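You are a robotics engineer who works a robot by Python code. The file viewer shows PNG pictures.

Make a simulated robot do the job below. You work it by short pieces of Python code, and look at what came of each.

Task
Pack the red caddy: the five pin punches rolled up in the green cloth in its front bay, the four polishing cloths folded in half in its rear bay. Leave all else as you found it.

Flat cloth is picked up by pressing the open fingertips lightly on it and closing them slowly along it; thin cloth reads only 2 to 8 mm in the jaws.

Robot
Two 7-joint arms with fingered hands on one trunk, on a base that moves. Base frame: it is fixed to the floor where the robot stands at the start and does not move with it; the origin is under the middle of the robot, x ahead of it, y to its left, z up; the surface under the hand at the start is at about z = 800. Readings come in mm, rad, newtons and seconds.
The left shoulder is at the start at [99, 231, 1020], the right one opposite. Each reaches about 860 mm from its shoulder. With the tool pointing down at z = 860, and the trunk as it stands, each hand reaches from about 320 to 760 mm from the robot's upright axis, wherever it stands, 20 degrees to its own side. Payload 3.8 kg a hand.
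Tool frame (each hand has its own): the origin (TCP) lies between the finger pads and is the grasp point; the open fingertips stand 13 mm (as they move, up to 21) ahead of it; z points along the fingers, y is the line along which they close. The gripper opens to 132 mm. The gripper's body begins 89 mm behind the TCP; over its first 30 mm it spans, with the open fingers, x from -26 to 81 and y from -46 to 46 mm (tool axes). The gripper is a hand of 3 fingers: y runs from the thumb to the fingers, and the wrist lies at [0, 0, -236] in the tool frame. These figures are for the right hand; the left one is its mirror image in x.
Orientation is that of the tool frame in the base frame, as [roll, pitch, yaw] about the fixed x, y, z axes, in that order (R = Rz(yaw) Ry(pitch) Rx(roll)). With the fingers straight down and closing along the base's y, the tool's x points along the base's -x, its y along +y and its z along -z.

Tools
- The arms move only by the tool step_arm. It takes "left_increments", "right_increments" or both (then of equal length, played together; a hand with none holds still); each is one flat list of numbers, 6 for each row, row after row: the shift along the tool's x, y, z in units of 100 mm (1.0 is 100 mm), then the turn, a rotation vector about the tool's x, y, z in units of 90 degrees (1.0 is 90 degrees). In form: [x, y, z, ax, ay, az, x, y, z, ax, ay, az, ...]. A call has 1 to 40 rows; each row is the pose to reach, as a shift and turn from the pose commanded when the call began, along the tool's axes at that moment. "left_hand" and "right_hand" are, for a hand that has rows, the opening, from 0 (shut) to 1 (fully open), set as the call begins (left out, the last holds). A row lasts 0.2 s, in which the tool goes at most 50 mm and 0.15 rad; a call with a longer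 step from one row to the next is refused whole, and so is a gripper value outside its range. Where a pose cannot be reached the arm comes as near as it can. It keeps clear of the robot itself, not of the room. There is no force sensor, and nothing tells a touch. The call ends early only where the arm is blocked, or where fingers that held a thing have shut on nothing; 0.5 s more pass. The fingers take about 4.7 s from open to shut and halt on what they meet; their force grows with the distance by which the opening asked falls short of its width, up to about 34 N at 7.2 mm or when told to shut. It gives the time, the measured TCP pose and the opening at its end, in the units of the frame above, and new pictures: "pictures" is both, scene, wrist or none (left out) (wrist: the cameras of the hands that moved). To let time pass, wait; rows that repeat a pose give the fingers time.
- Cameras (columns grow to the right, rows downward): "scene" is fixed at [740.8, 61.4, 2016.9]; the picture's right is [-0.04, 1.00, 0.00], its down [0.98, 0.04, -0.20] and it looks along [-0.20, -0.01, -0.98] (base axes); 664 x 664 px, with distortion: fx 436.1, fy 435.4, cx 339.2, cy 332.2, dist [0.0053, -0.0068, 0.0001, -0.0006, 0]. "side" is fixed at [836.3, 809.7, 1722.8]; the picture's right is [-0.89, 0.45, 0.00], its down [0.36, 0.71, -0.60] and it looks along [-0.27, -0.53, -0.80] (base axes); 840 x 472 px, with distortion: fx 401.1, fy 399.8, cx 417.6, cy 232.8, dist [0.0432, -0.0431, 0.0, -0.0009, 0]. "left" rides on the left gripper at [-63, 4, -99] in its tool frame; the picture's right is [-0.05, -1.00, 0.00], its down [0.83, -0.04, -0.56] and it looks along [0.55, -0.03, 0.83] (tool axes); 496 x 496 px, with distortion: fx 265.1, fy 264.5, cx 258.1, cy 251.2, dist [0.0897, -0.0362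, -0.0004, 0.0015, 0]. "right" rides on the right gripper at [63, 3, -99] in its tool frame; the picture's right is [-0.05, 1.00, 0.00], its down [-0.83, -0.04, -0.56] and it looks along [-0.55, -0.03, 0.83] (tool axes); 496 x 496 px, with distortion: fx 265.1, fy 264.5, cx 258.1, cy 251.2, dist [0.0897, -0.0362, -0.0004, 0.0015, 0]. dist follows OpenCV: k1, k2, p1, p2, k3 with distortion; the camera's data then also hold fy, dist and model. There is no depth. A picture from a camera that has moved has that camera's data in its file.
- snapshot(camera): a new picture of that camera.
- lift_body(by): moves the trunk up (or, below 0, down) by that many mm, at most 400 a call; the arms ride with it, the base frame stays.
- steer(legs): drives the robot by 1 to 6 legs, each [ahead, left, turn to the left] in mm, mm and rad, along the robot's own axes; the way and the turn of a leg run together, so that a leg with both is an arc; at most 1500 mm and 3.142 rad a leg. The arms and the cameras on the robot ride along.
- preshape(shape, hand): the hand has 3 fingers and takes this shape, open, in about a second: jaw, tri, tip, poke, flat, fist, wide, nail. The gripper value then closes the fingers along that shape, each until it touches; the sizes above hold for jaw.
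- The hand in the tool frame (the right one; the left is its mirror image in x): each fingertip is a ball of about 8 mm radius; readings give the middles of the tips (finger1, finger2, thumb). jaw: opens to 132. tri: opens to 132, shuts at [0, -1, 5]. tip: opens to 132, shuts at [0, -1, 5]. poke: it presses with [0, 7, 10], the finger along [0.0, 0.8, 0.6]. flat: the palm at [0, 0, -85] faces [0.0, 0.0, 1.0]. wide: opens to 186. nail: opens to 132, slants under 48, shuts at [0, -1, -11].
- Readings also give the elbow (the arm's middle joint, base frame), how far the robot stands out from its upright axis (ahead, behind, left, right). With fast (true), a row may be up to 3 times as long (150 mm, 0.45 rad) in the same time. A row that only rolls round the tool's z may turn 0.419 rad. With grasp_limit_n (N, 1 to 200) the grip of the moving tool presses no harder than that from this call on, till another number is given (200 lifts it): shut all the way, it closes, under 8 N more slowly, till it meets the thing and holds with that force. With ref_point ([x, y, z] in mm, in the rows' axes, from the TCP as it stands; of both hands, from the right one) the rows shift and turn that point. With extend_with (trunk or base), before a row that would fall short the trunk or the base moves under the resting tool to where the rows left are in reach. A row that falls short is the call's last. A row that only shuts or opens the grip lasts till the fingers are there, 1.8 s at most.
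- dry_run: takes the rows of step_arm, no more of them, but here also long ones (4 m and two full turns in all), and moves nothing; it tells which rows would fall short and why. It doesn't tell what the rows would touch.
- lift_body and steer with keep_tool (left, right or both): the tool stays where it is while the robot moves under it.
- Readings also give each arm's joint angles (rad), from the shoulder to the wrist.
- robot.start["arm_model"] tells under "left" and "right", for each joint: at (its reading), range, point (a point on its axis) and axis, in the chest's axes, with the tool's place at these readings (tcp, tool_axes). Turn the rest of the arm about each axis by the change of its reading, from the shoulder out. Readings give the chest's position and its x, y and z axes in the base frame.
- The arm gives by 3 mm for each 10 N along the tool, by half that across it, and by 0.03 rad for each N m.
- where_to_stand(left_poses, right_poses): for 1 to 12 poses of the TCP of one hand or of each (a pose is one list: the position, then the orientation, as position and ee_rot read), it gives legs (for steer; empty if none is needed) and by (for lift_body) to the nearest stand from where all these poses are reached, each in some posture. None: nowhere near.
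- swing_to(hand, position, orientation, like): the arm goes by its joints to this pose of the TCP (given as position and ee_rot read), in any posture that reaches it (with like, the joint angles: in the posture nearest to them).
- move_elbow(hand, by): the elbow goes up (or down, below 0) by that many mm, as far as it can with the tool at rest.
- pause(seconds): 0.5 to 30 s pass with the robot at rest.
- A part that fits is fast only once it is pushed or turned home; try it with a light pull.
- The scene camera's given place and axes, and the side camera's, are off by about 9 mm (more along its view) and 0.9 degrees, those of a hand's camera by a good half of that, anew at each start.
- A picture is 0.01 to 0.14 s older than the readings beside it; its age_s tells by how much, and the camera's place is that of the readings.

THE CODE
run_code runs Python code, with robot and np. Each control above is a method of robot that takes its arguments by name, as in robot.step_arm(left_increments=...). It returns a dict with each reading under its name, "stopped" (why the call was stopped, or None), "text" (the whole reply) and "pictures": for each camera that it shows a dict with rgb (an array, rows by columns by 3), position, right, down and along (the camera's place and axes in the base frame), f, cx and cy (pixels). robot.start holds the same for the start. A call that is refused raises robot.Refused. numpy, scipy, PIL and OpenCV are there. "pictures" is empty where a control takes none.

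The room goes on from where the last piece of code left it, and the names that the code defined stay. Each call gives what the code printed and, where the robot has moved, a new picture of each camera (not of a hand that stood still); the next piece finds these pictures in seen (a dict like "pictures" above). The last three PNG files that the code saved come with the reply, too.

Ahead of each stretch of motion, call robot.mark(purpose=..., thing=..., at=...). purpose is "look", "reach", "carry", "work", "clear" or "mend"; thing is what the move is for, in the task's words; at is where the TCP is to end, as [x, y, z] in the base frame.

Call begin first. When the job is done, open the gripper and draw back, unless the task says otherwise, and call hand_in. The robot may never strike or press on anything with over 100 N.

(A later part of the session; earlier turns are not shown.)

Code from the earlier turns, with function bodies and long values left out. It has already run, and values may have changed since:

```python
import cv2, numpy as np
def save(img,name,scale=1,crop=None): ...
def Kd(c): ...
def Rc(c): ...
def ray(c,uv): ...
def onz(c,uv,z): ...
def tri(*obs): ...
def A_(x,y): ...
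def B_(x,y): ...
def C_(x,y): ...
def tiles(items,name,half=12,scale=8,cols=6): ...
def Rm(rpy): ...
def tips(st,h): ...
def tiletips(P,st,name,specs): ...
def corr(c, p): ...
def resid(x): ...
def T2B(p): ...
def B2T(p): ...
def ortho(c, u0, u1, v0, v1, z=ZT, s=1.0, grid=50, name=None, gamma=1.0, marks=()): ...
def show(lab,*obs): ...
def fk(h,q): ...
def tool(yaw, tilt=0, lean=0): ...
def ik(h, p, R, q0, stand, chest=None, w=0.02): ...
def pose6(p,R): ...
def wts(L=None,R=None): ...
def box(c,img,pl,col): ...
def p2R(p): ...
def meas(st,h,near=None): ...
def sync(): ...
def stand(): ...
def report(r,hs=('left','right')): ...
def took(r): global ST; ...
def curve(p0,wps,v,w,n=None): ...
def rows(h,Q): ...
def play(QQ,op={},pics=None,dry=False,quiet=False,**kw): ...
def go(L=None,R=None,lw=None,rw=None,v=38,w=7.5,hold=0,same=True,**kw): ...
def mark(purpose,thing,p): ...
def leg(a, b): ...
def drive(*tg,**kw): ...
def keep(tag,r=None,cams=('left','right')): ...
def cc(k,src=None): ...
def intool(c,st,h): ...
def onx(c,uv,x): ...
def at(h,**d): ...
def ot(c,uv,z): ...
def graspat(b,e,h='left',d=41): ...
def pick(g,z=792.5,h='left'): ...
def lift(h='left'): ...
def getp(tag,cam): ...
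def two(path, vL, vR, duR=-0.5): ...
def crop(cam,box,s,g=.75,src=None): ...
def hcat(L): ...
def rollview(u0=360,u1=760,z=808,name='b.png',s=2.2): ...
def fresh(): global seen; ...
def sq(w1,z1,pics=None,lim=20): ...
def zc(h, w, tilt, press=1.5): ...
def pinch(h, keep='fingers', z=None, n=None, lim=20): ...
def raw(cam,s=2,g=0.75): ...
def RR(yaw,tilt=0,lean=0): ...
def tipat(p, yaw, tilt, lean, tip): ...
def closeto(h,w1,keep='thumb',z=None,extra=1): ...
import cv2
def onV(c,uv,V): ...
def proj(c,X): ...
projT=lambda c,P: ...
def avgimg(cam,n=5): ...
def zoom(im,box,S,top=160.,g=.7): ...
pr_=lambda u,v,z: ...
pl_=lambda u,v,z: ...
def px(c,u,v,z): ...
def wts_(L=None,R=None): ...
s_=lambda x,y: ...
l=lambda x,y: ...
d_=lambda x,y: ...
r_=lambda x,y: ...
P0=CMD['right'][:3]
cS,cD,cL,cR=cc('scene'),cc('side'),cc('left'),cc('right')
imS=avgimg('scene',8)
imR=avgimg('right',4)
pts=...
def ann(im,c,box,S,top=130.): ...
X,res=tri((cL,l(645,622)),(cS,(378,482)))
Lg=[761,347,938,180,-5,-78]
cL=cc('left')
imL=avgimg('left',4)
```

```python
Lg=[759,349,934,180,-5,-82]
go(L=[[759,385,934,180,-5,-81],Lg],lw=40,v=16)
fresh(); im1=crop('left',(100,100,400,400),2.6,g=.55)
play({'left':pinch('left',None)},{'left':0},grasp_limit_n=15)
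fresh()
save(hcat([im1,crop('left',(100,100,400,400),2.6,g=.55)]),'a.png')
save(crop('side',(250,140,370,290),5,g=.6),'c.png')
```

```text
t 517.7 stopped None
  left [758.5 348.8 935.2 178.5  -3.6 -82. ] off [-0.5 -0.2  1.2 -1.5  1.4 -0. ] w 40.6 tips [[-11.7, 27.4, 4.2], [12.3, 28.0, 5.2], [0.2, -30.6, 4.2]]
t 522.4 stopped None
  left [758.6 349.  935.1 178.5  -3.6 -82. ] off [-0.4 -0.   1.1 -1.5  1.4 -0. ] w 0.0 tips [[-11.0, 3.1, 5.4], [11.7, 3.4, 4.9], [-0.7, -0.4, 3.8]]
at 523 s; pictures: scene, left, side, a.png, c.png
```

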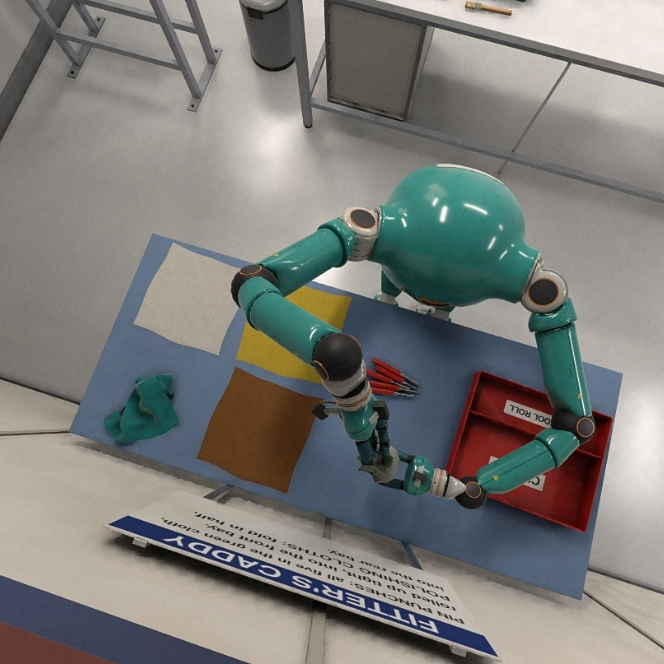

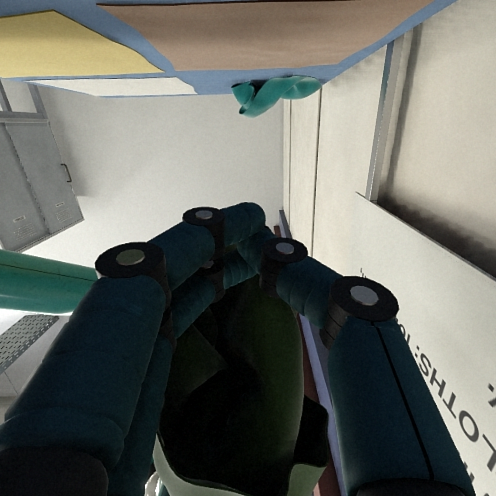

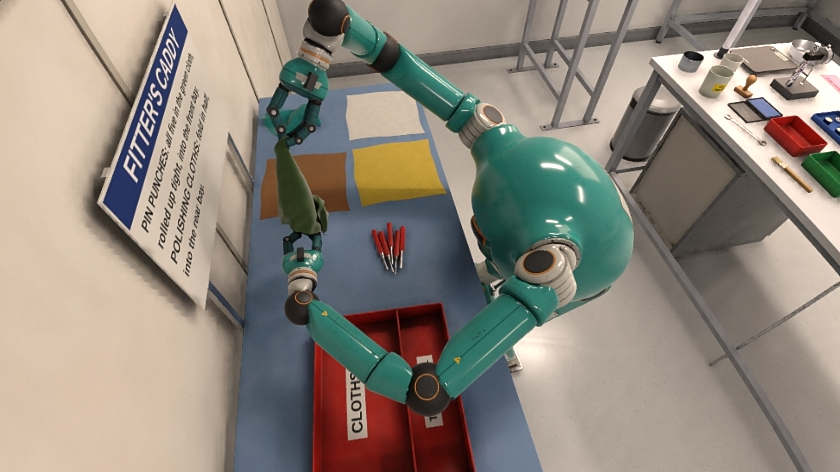

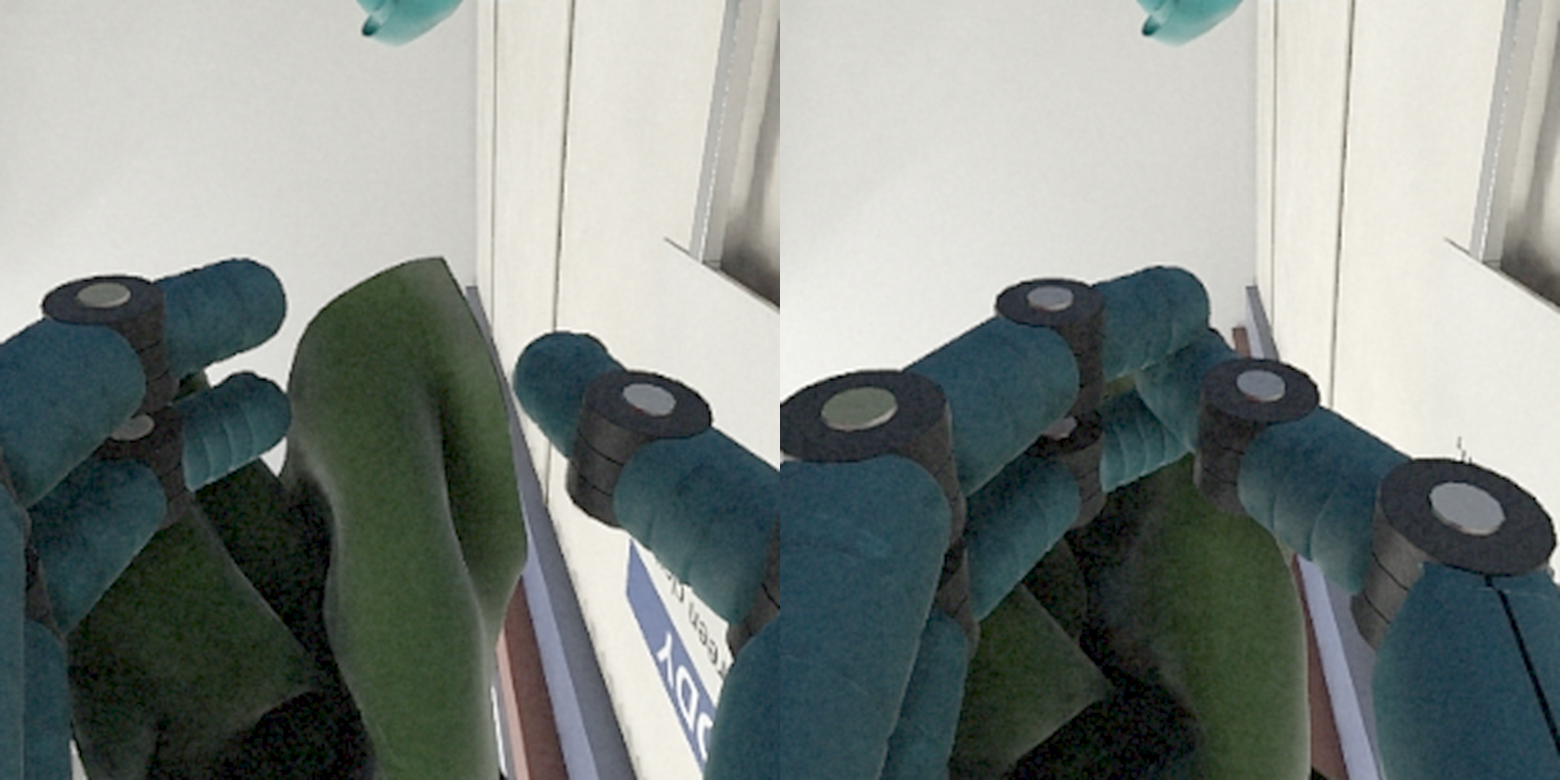

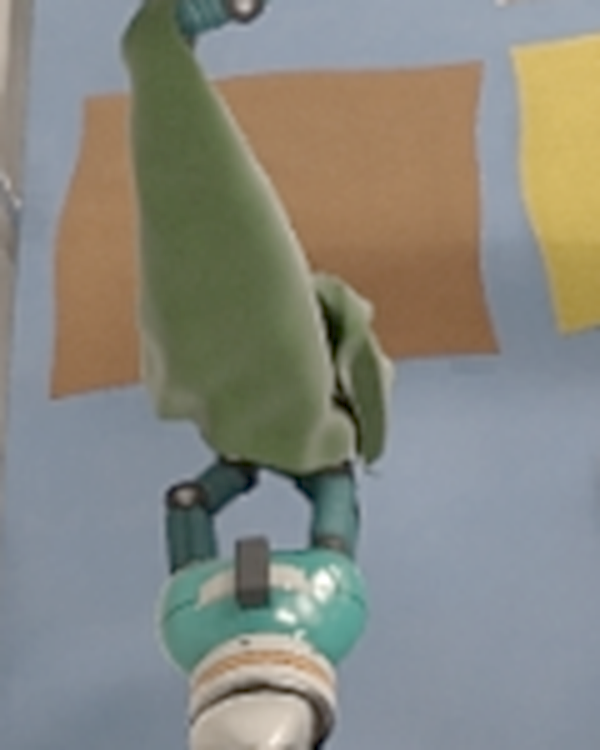

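```python
L1=[740,520,1090,180,-25,-35]; R1=[738,268,1090,180,-28,25]
mark('mend','green cloth',L1)
go(L=[[755,400,945,180,-7,-74],[750,465,995,180,-14,-58],L1],R=[[736,318,1185,180,-36,28],[737,290,1150,180,-33,27],R1],v=24)
fresh()
save(hcat([crop('left',(0,0,496,496),1.6,g=.6),crop('right',(0,0,496,496),1.6,g=.6)]),'a.png')
save(hcat([crop('scene',(320,410,480,530),6,g=.6),crop('side',(230,140,390,320),4,g=.6)]),'c.png')
```

```text
t 525.7 stopped None
  left [ 740.   520.1 1091.   180.   -25.   -35.3] off [ 0.   0.1  1.   0.   0.  -0.3] w 0.0 tips [[-12.3, 3.0, 5.1], [11.7, 3.9, 5.2], [-0.1, -3.8, 3.1]]
  right [ 738.2  268.1 1090.2  180.   -27.8   25.2] off [ 0.2  0.1  0.2 -0.   0.2  0.2] w 0.0 tips [[11.5, 1.4, 4.3], [-11.9, 7.4, 5.6], [0.0, 0.0, 1.6]]
at 527 s; pictures: scene, right, left, side, a.png, c.png
```

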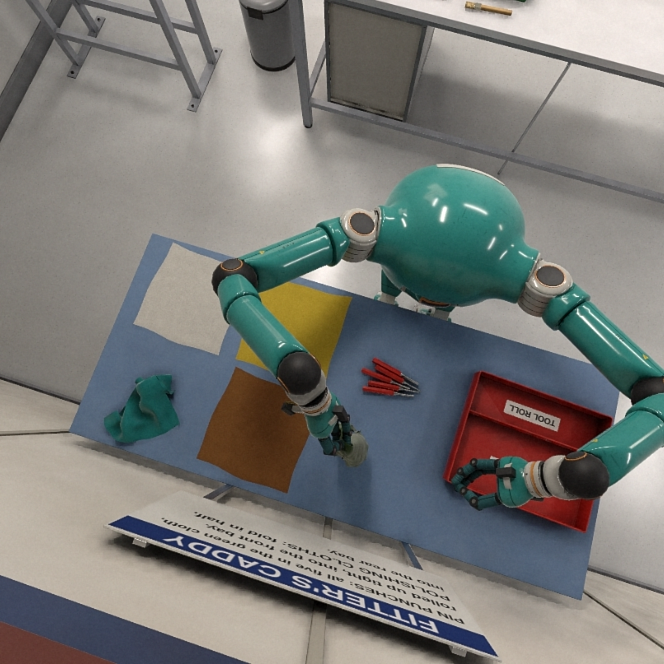

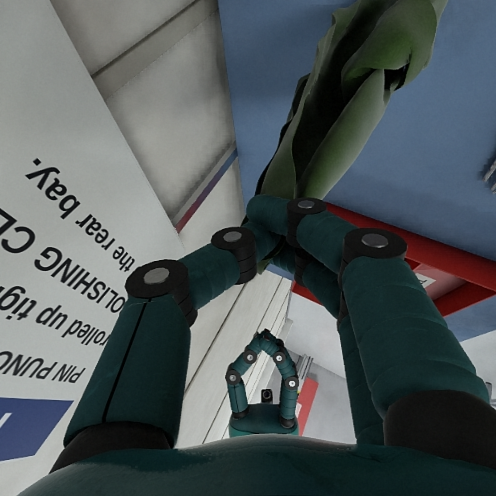

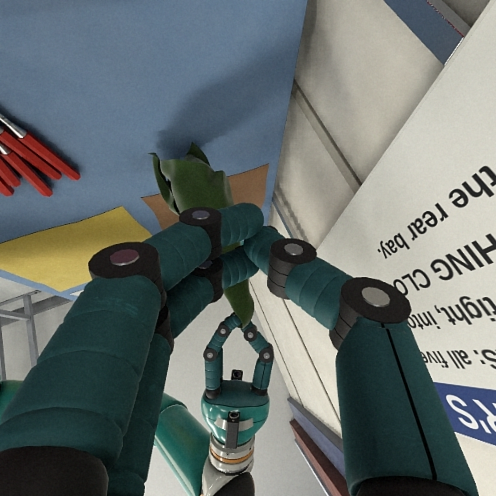

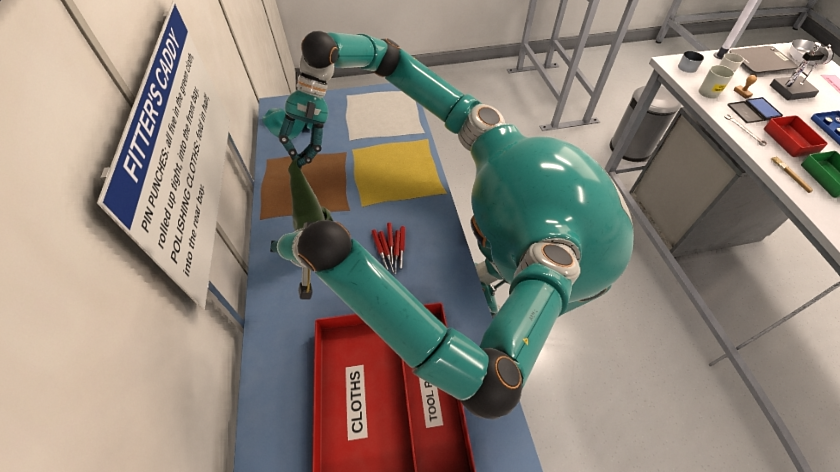

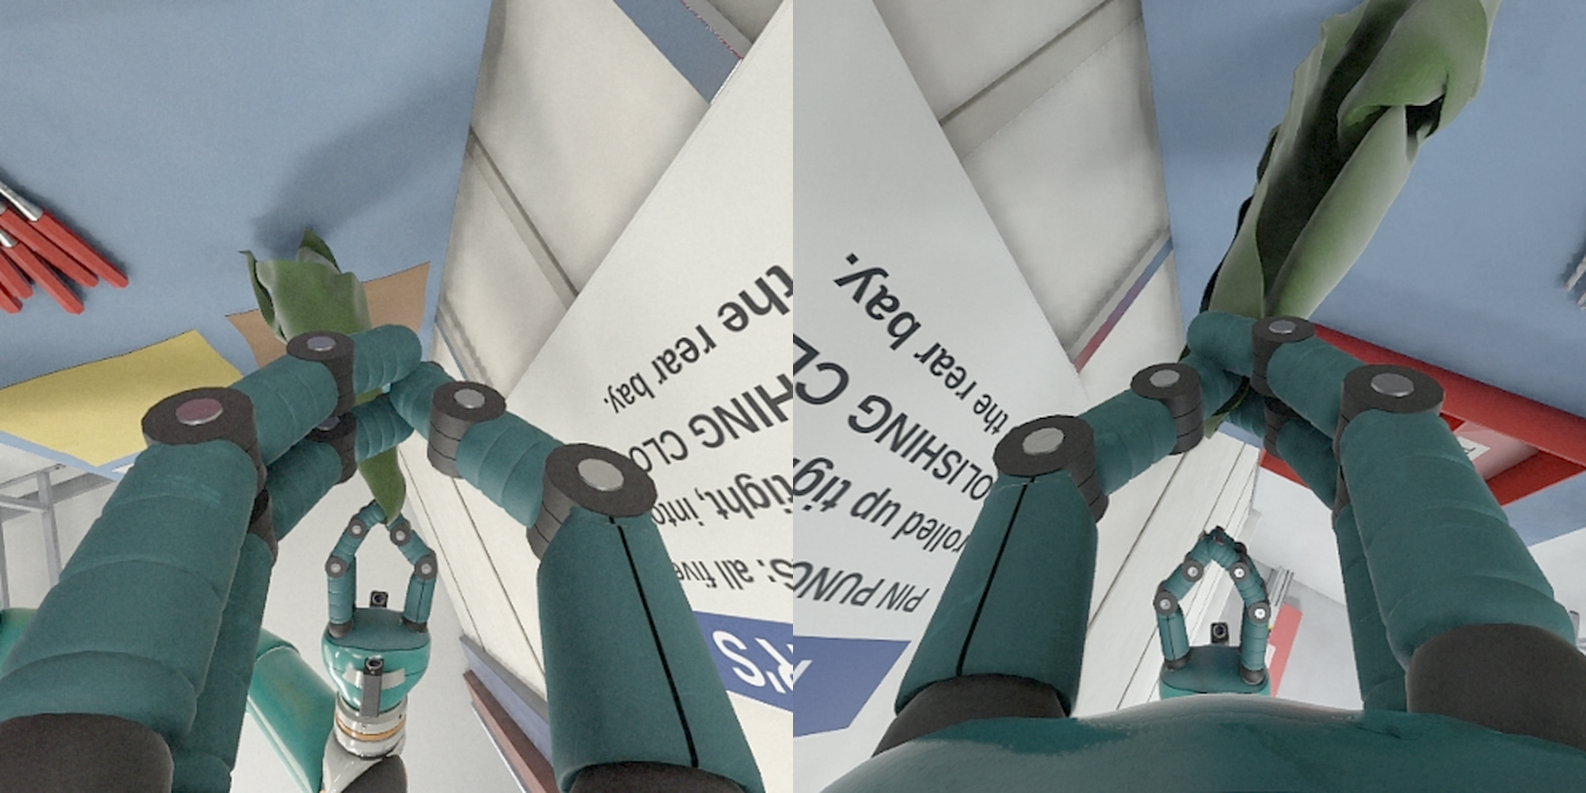

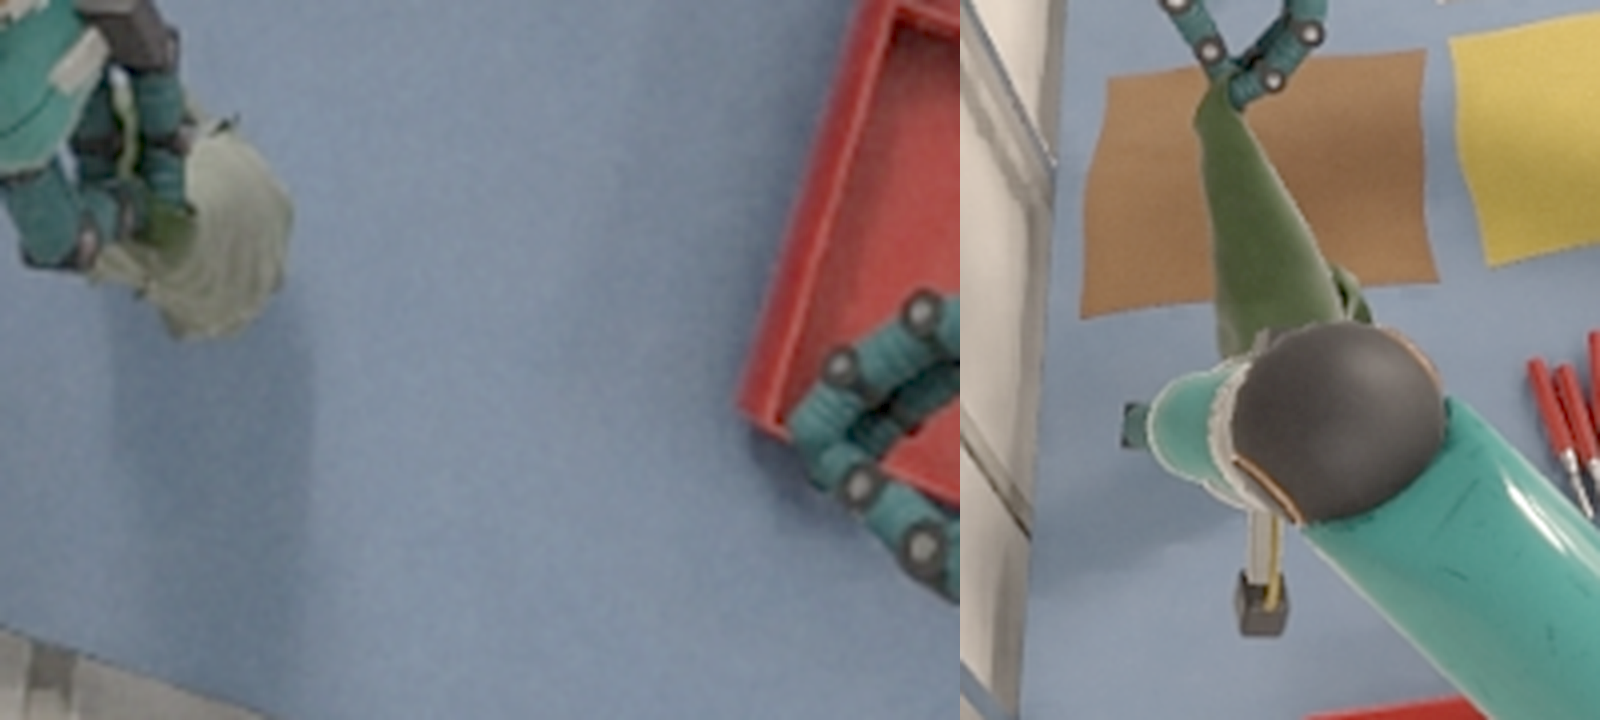

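```python
R2=[750,505,835,180,-4,8]; L2=[720,700,975,180,-8,-25]
go(L=[[735,610,1060,180,-18,-32],L2],R=[[742,300,1045,180,-24,23],[748,400,945,180,-14,16],R2],v=24,dry=True)
```

```text
17 rows: every row is in reach
left fingertips at the last pose, as now bent (base frame): [[882.0, 489.0, 966.0], [875.0, 468.0, 976.0], [887.0, 477.0, 974.0]]
right fingertips at the last pose, as now bent (base frame): [[855.0, 273.0, 829.0], [855.0, 298.0, 830.0], [858.0, 284.0, 833.0]]
at 528 s; pictures: scene, side
```

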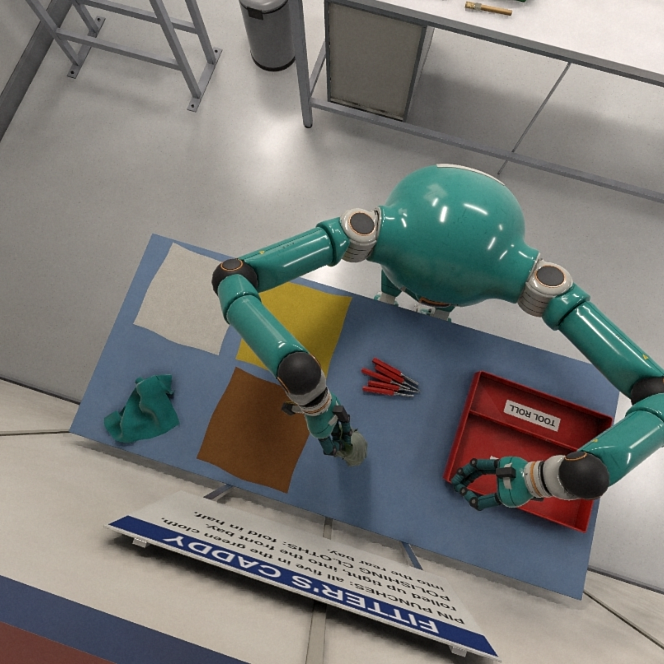

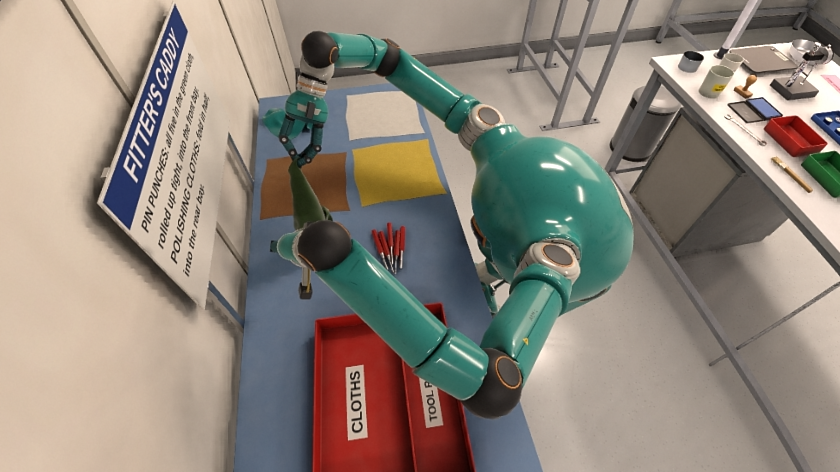

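```python
mark('mend','green cloth',R2)
go(L=[[735,610,1060,180,-18,-32],L2],R=[[742,310,1050,180,-24,23],[750,415,945,180,-14,16],[755,510,838,180,-4,4]],lw=36,v=24)
play({'right':closeto('right',36,keep=None,extra=0)},{'right':36},quiet=True)
go(R=[at('right',dz=45),[770,330,975,180,-8,0]],v=30)
fresh()
a=ortho(cc('right'),620,900,180,560,z=805,s=2.6,grid=20,gamma=.7)
save(a,'a.png')
save(hcat([crop('right',(0,0,496,496),1.9,g=.6),crop('side',(250,200,390,320),5,g=.6)]),'c.png')
```

```text
t 531.6 stopped None
  left [719.8 699.8 975.9 180.   -8.2 -25.1] off [-0.2 -0.2  0.9 -0.  -0.2 -0.1] w 34.4 tips [[-11.7, 26.1, 4.7], [12.1, 25.7, 6.3], [0.2, -26.7, 3.9]]
  right [755.7 509.5 837.8 180.2  -4.1   3.8] off [ 0.7 -0.5 -0.2  0.2 -0.1 -0.2] w 0.0 tips [[11.5, 1.4, 4.3], [-11.9, 7.4, 5.6], [0.0, 0.0, 1.6]]
t 536.3 stopped None
  right [770.1 329.8 975.  180.1  -7.9   0.1] off [ 0.1 -0.2  0.   0.1  0.1  0.1] w 35.6 tips [[11.4, 26.4, 5.3], [-11.7, 25.3, 4.6], [0.1, -26.9, 3.3]]
at 536 s; pictures: scene, right, left, side, a.png, c.png
```

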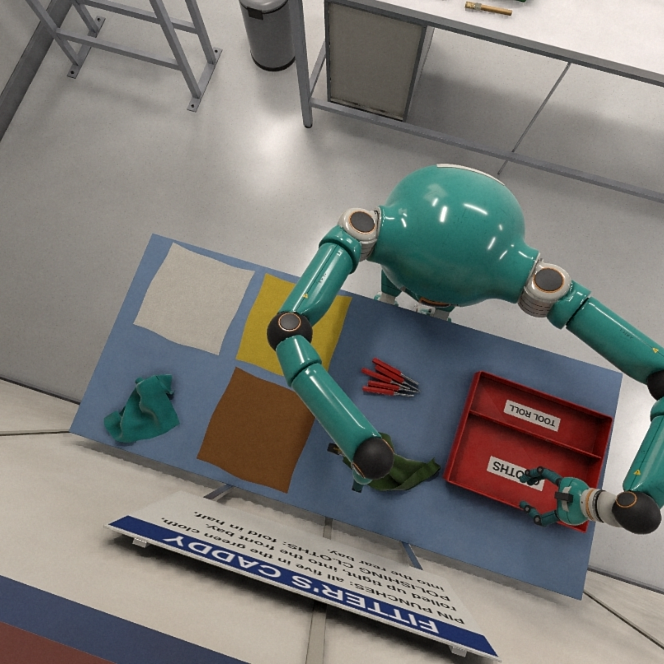

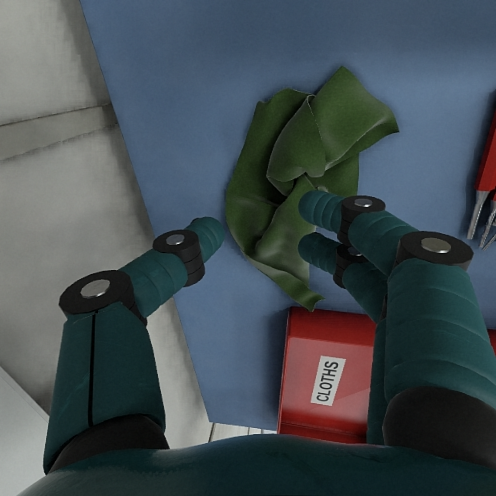

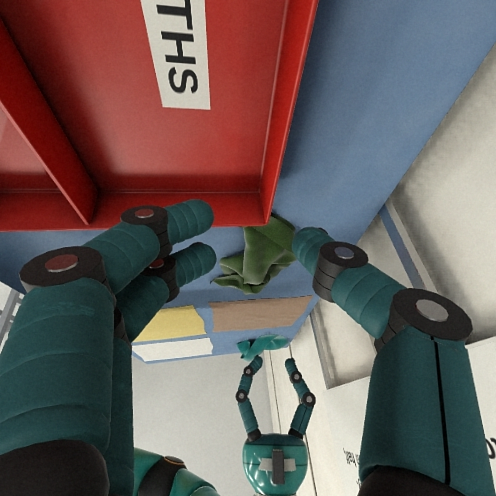

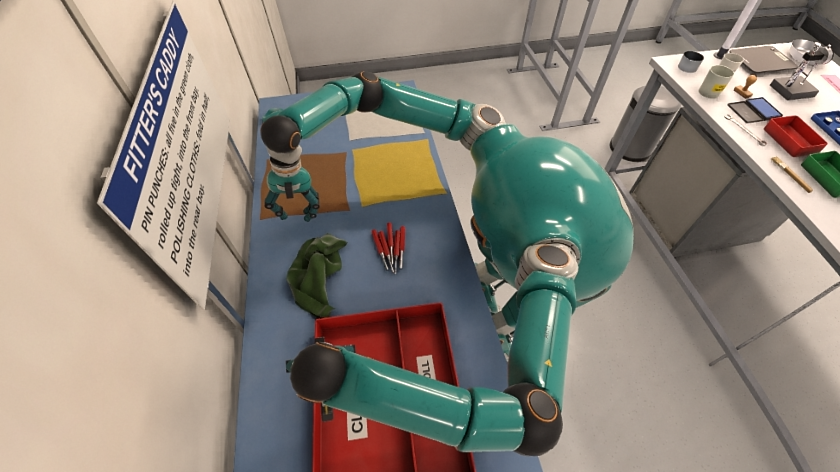

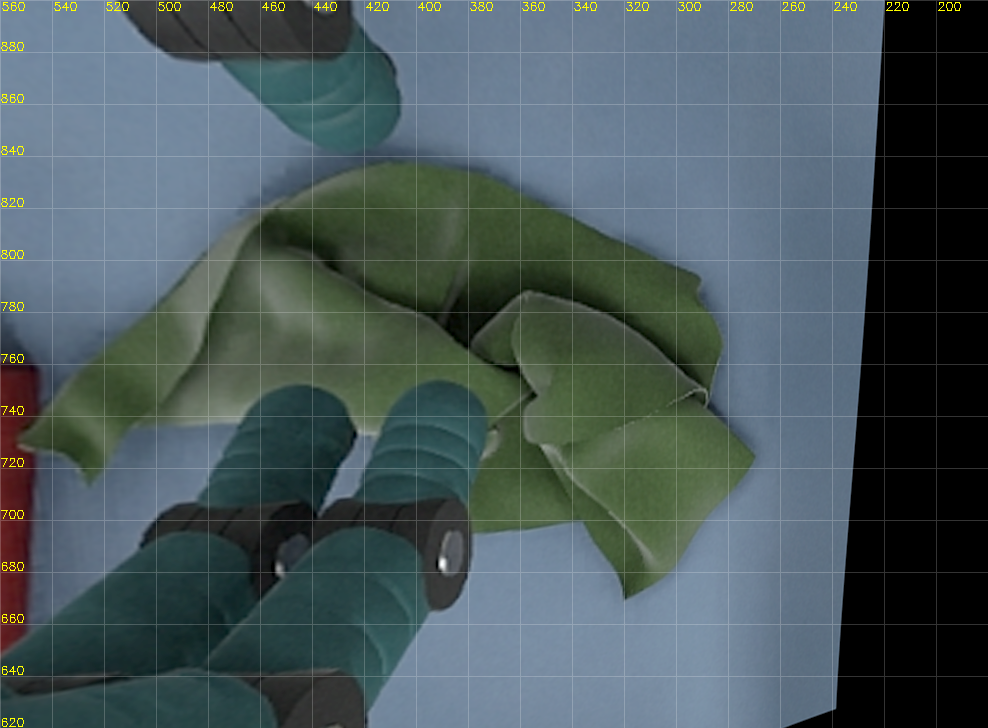

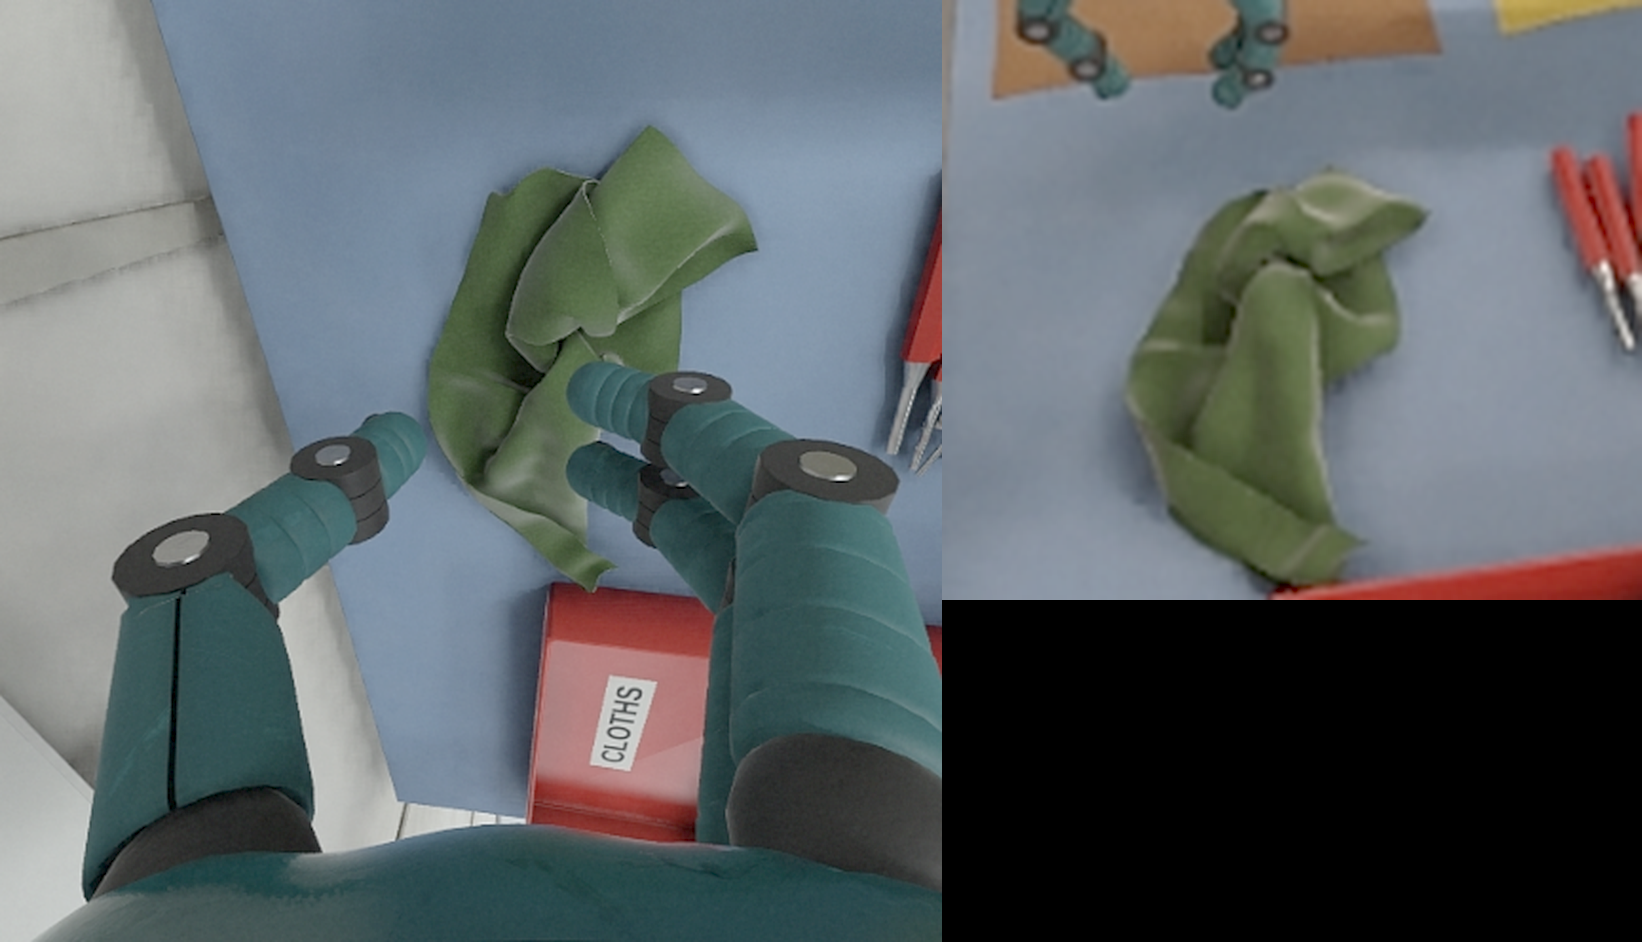

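```python
imR=avgimg('right',8)
save(zoom(imR,(215,55,415,320),5.4,top=110.,g=.8),'a.png')
imD=avgimg('side',8); imL=avgimg('left',8)
save(hcat([zoom(imD,(280,228,355,322),10,top=130.,g=.8),zoom(imL,(205,205,305,300),9,top=120.,g=.8)]),'c.png')
```

```text
at 536 s; pictures: a.png, c.png
```

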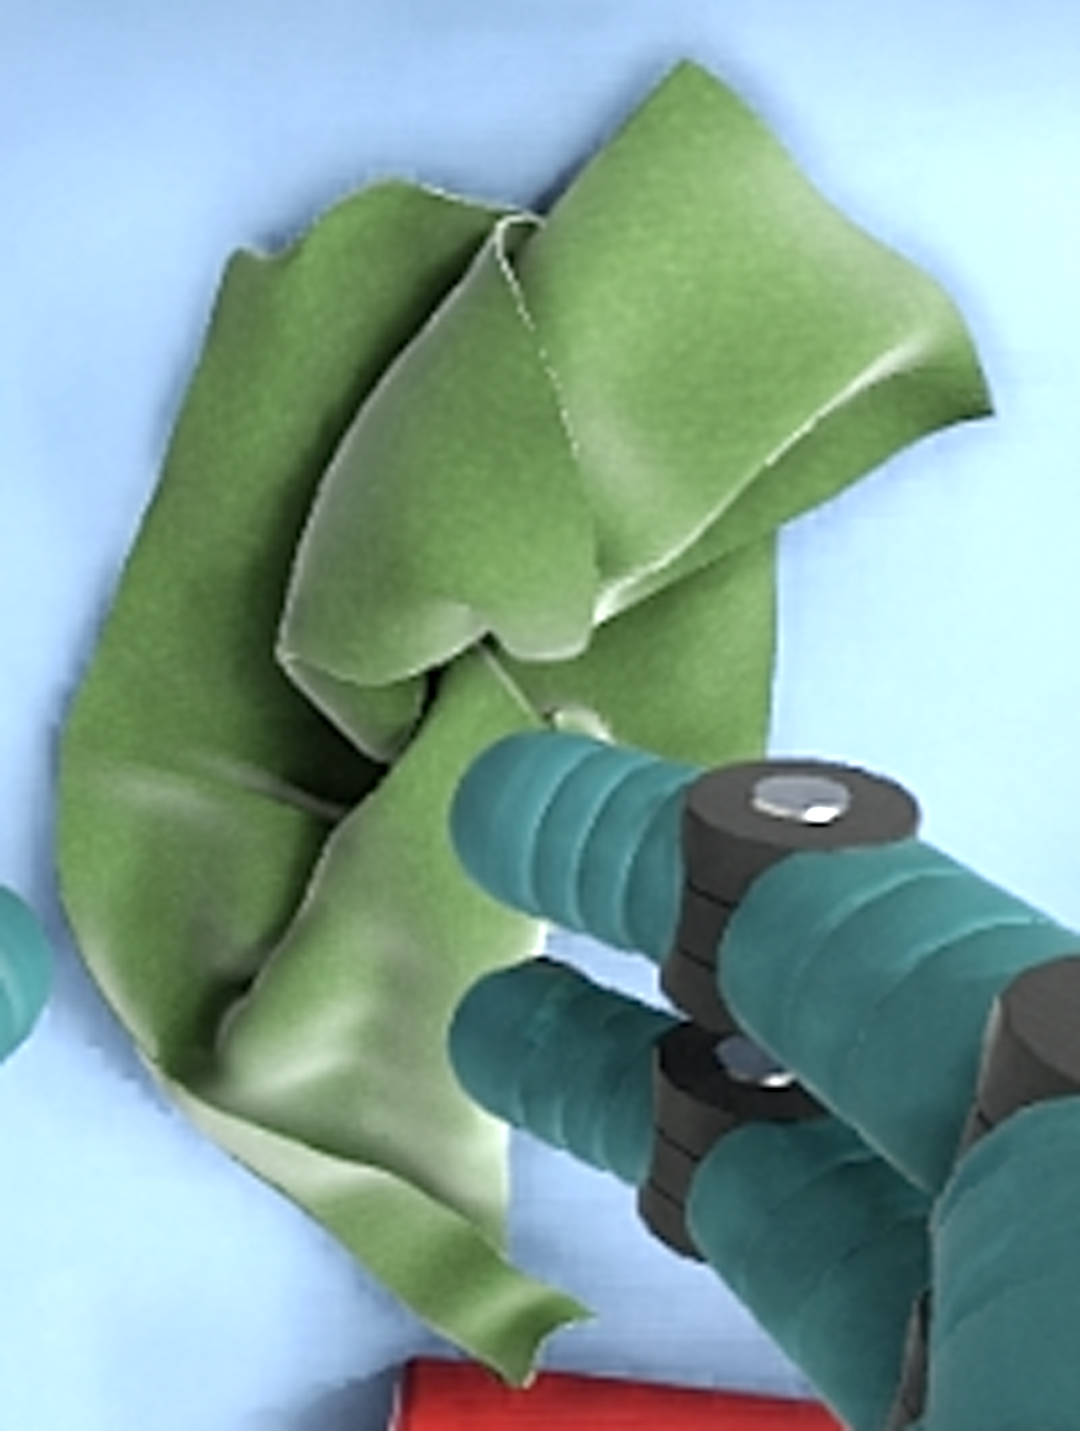

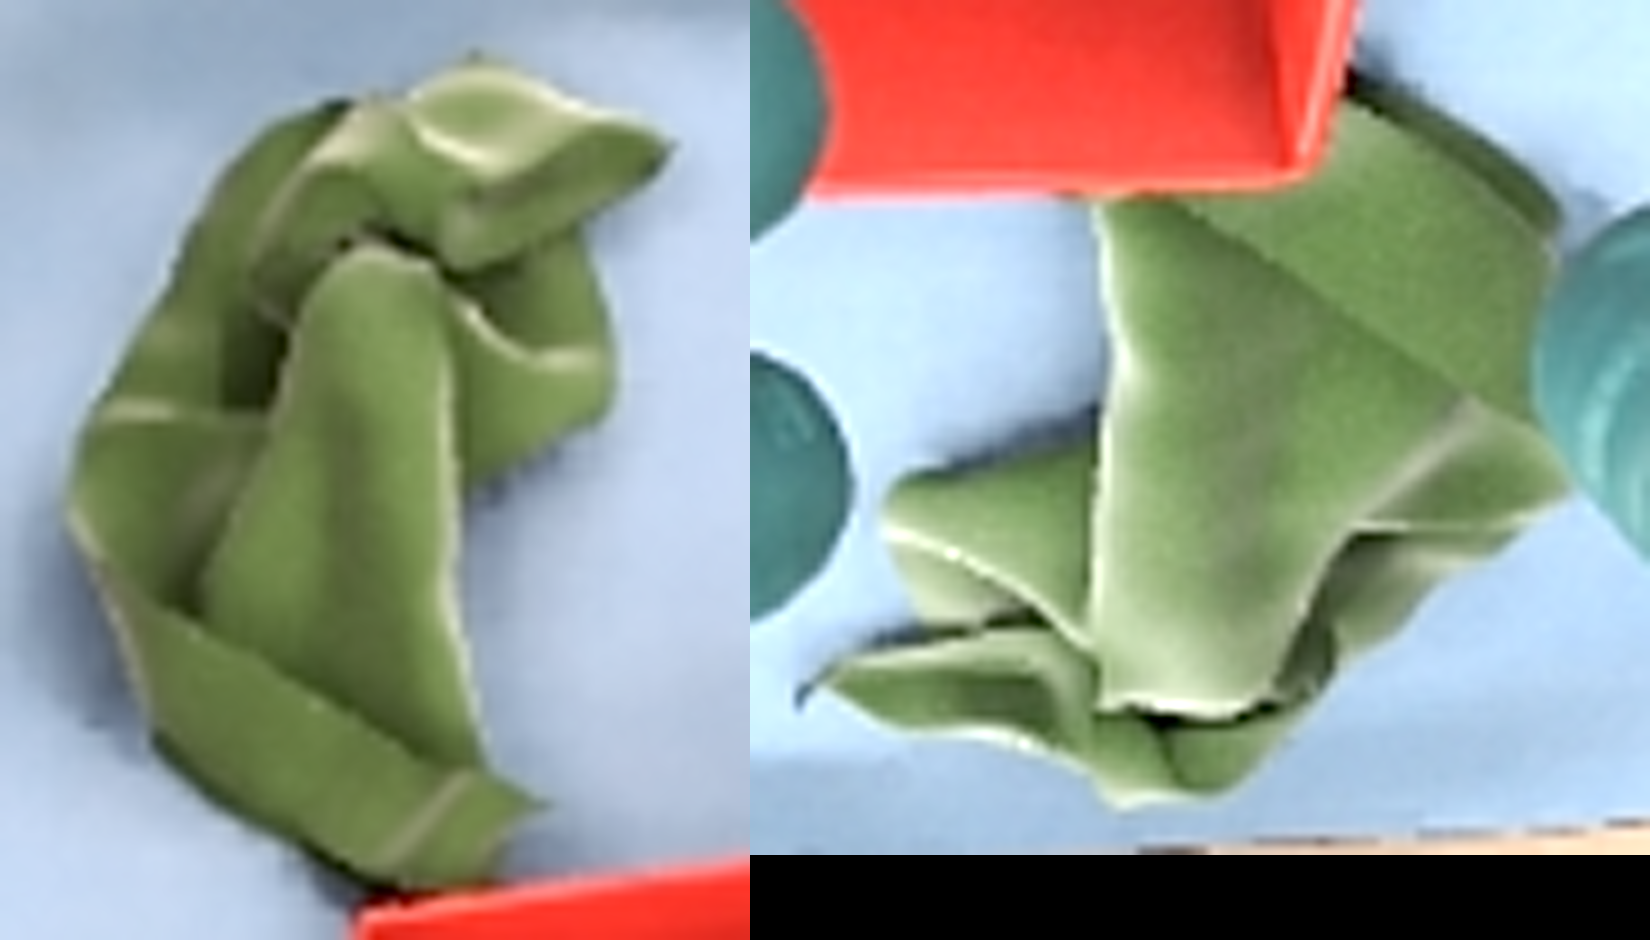

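```python
fresh()
cS,cD,cL,cR=cc('scene'),cc('side'),cc('left'),cc('right')
r_=lambda x,y:(215+x/5.4-.4,55+y/5.4-.4); d_=lambda x,y:(280+x/10-.45,228+y/10-.45); l=lambda x,y:(205+(x-750)/9-.45,205+y/9-.45)
for nm,obs in [('v1',[(cR,r_(995,413)),(cD,d_(678,145))]),('v1L',[(cR,r_(995,413)),(cL,l(800,700))]),('v2',[(cR,r_(685,60)),(cD,d_(475,52))]),('crest',[(cR,r_(770,460)),(cD,d_(560,128))]),('crest end',[(cR,r_(597,620)),(cD,d_(455,200))]),
  ('loop',[(cR,r_(510,218)),(cD,d_(365,105))]),('neck',[(cR,r_(487,640)),(cD,d_(365,238))]),('Xa',[(cR,r_(595,1315)),(cD,d_(548,803))]),('Xb',[(cR,r_(522,1388)),(cD,d_(470,885))]),('Xc',[(cR,r_(505,1250)),(cD,d_(490,765))])]:
    X,res=tri(*obs); X=B2T(X); print(nm,X.round(0),res)
save(hcat([ortho(cS,640,860,240,580,z=805,s=2.4,grid=20,gamma=.55),ortho(cD,640,860,240,580,z=805,s=2.4,grid=20,gamma=.55)]),'a.png')
```

```text
v1 [670. 319. 808.] [0.3 0.3]
v1L [668. 318. 812.] [3.2 3.2]
v2 [724. 270. 801.] [0.1 0.1]
crest [703. 320. 824.] [3.6 3.6]
crest end [729. 343. 832.] [1.5 1.5]
loop [751. 288. 810.] [2.9 2.9]
neck [751. 348. 828.] [2.1 2.1]
Xa [716. 518. 814.] [1.8 1.8]
Xb [734. 539. 820.] [3.3 3.3]
Xc [734. 502. 809.] [2.1 2.1]
at 536 s; pictures: a.png
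```

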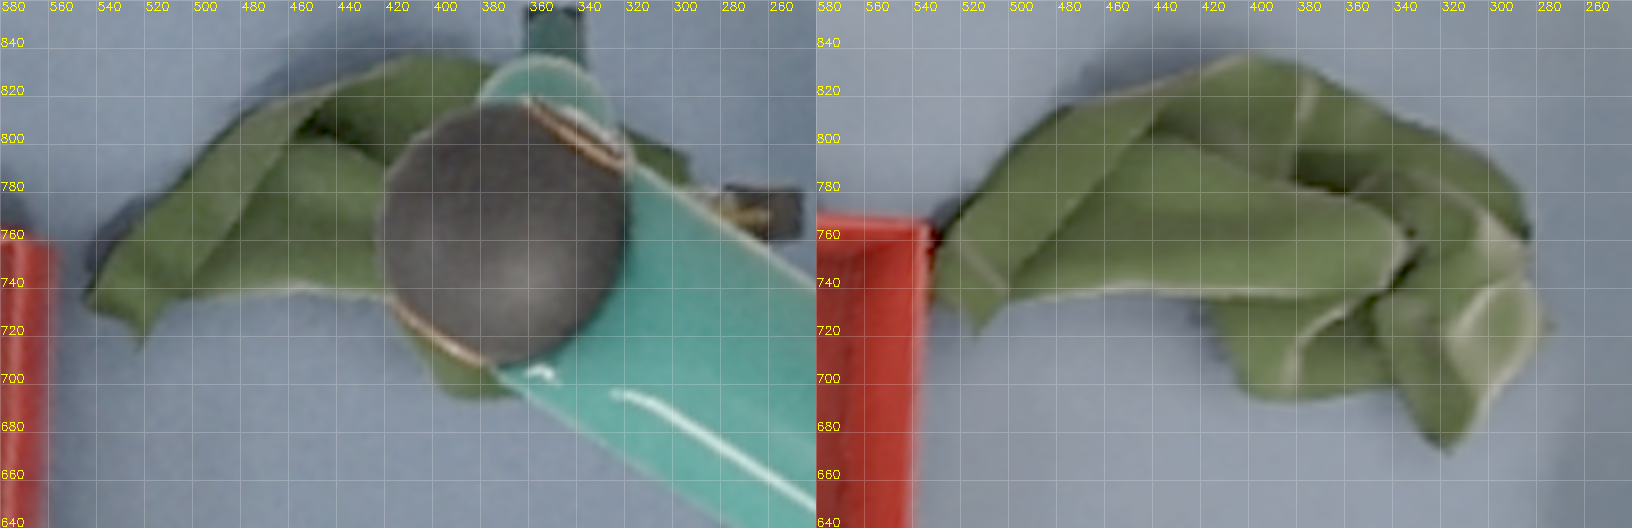

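```python
Lg=[746,516,812.5,218,0,0]; Rg=[711,304,813.5,137,0,0]
mark('mend','green cloth',Rg)
go(L=[[738,570,930,205,-3,-10],[746,518,865,218,0,0],Lg],R=[[730,312,915,155,-3,0],[712,304,860,137,0,0],Rg],lw=42,rw=38,v=26)
play({'left':pinch('left',None),'right':pinch('right',None)},{'left':0,'right':0},grasp_limit_n=18)
go(L=[at('left',dz=35),[752,530,925,205,0,-10]],R=[at('right',dz=35),[735,262,925,160,0,10]],v=20)
fresh()
save(hcat([crop('left',(0,0,496,496),1.6,g=.6),crop('right',(0,0,496,496),1.6,g=.6)]),'a.png')
save(hcat([crop('scene',(320,410,480,530),6,g=.6),crop('side',(230,140,390,320),4,g=.6)]),'c.png')
```

```text
t 539.3 stopped None
  left [745.5 515.5 813.5 217.6   0.2  -0. ] off [-0.5 -0.5  1.  -0.4  0.2 -0. ] w 40.3 tips [[-11.5, 29.4, 4.5], [11.6, 28.3, 4.7], [-0.2, -30.0, 4.6]]
  right [711.3 303.9 815.  137.1  -0.3   0.1] off [ 0.3 -0.1  1.5  0.1 -0.3  0.1] w 37.8 tips [[12.3, 27.6, 5.0], [-11.7, 26.9, 5.2], [-0.2, -28.1, 4.5]]
t 543.6 stopped None
  left [745.3 515.5 814.  218.2   0.2  -0.1] off [-0.7 -0.5  1.5  0.2  0.2 -0.1] w 0.0 tips [[-12.3, 7.9, 6.4], [11.5, 8.5, 4.8], [0.2, -5.3, 5.6]]
  right [711.4 304.1 815.2 137.1  -0.3   0.1] off [ 0.4  0.1  1.7  0.1 -0.3  0.1] w 0.0 tips [[12.0, 2.7, 5.2], [-12.2, 5.1, 5.0], [0.0, -10.4, 3.7]]
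t 545.9 stopped None
  left [752.  530.  925.7 204.8  -0.1 -10. ] off [ 0.   0.   0.7 -0.2 -0.1 -0. ] w 0.0 tips [[-12.3, 7.9, 6.4], [11.5, 6.2, 5.1], [0.2, -5.3, 5.6]]
  right [735.2 262.6 924.6 160.2   0.1  10. ] off [ 0.2  0.6 -0.4  0.2  0.1  0. ] w 0.0 tips [[12.0, 2.7, 5.2], [-12.3, 3.7, 5.0], [0.6, -9.0, 3.3]]
at 546 s; pictures: scene, right, left, side, a.png, c.png
```

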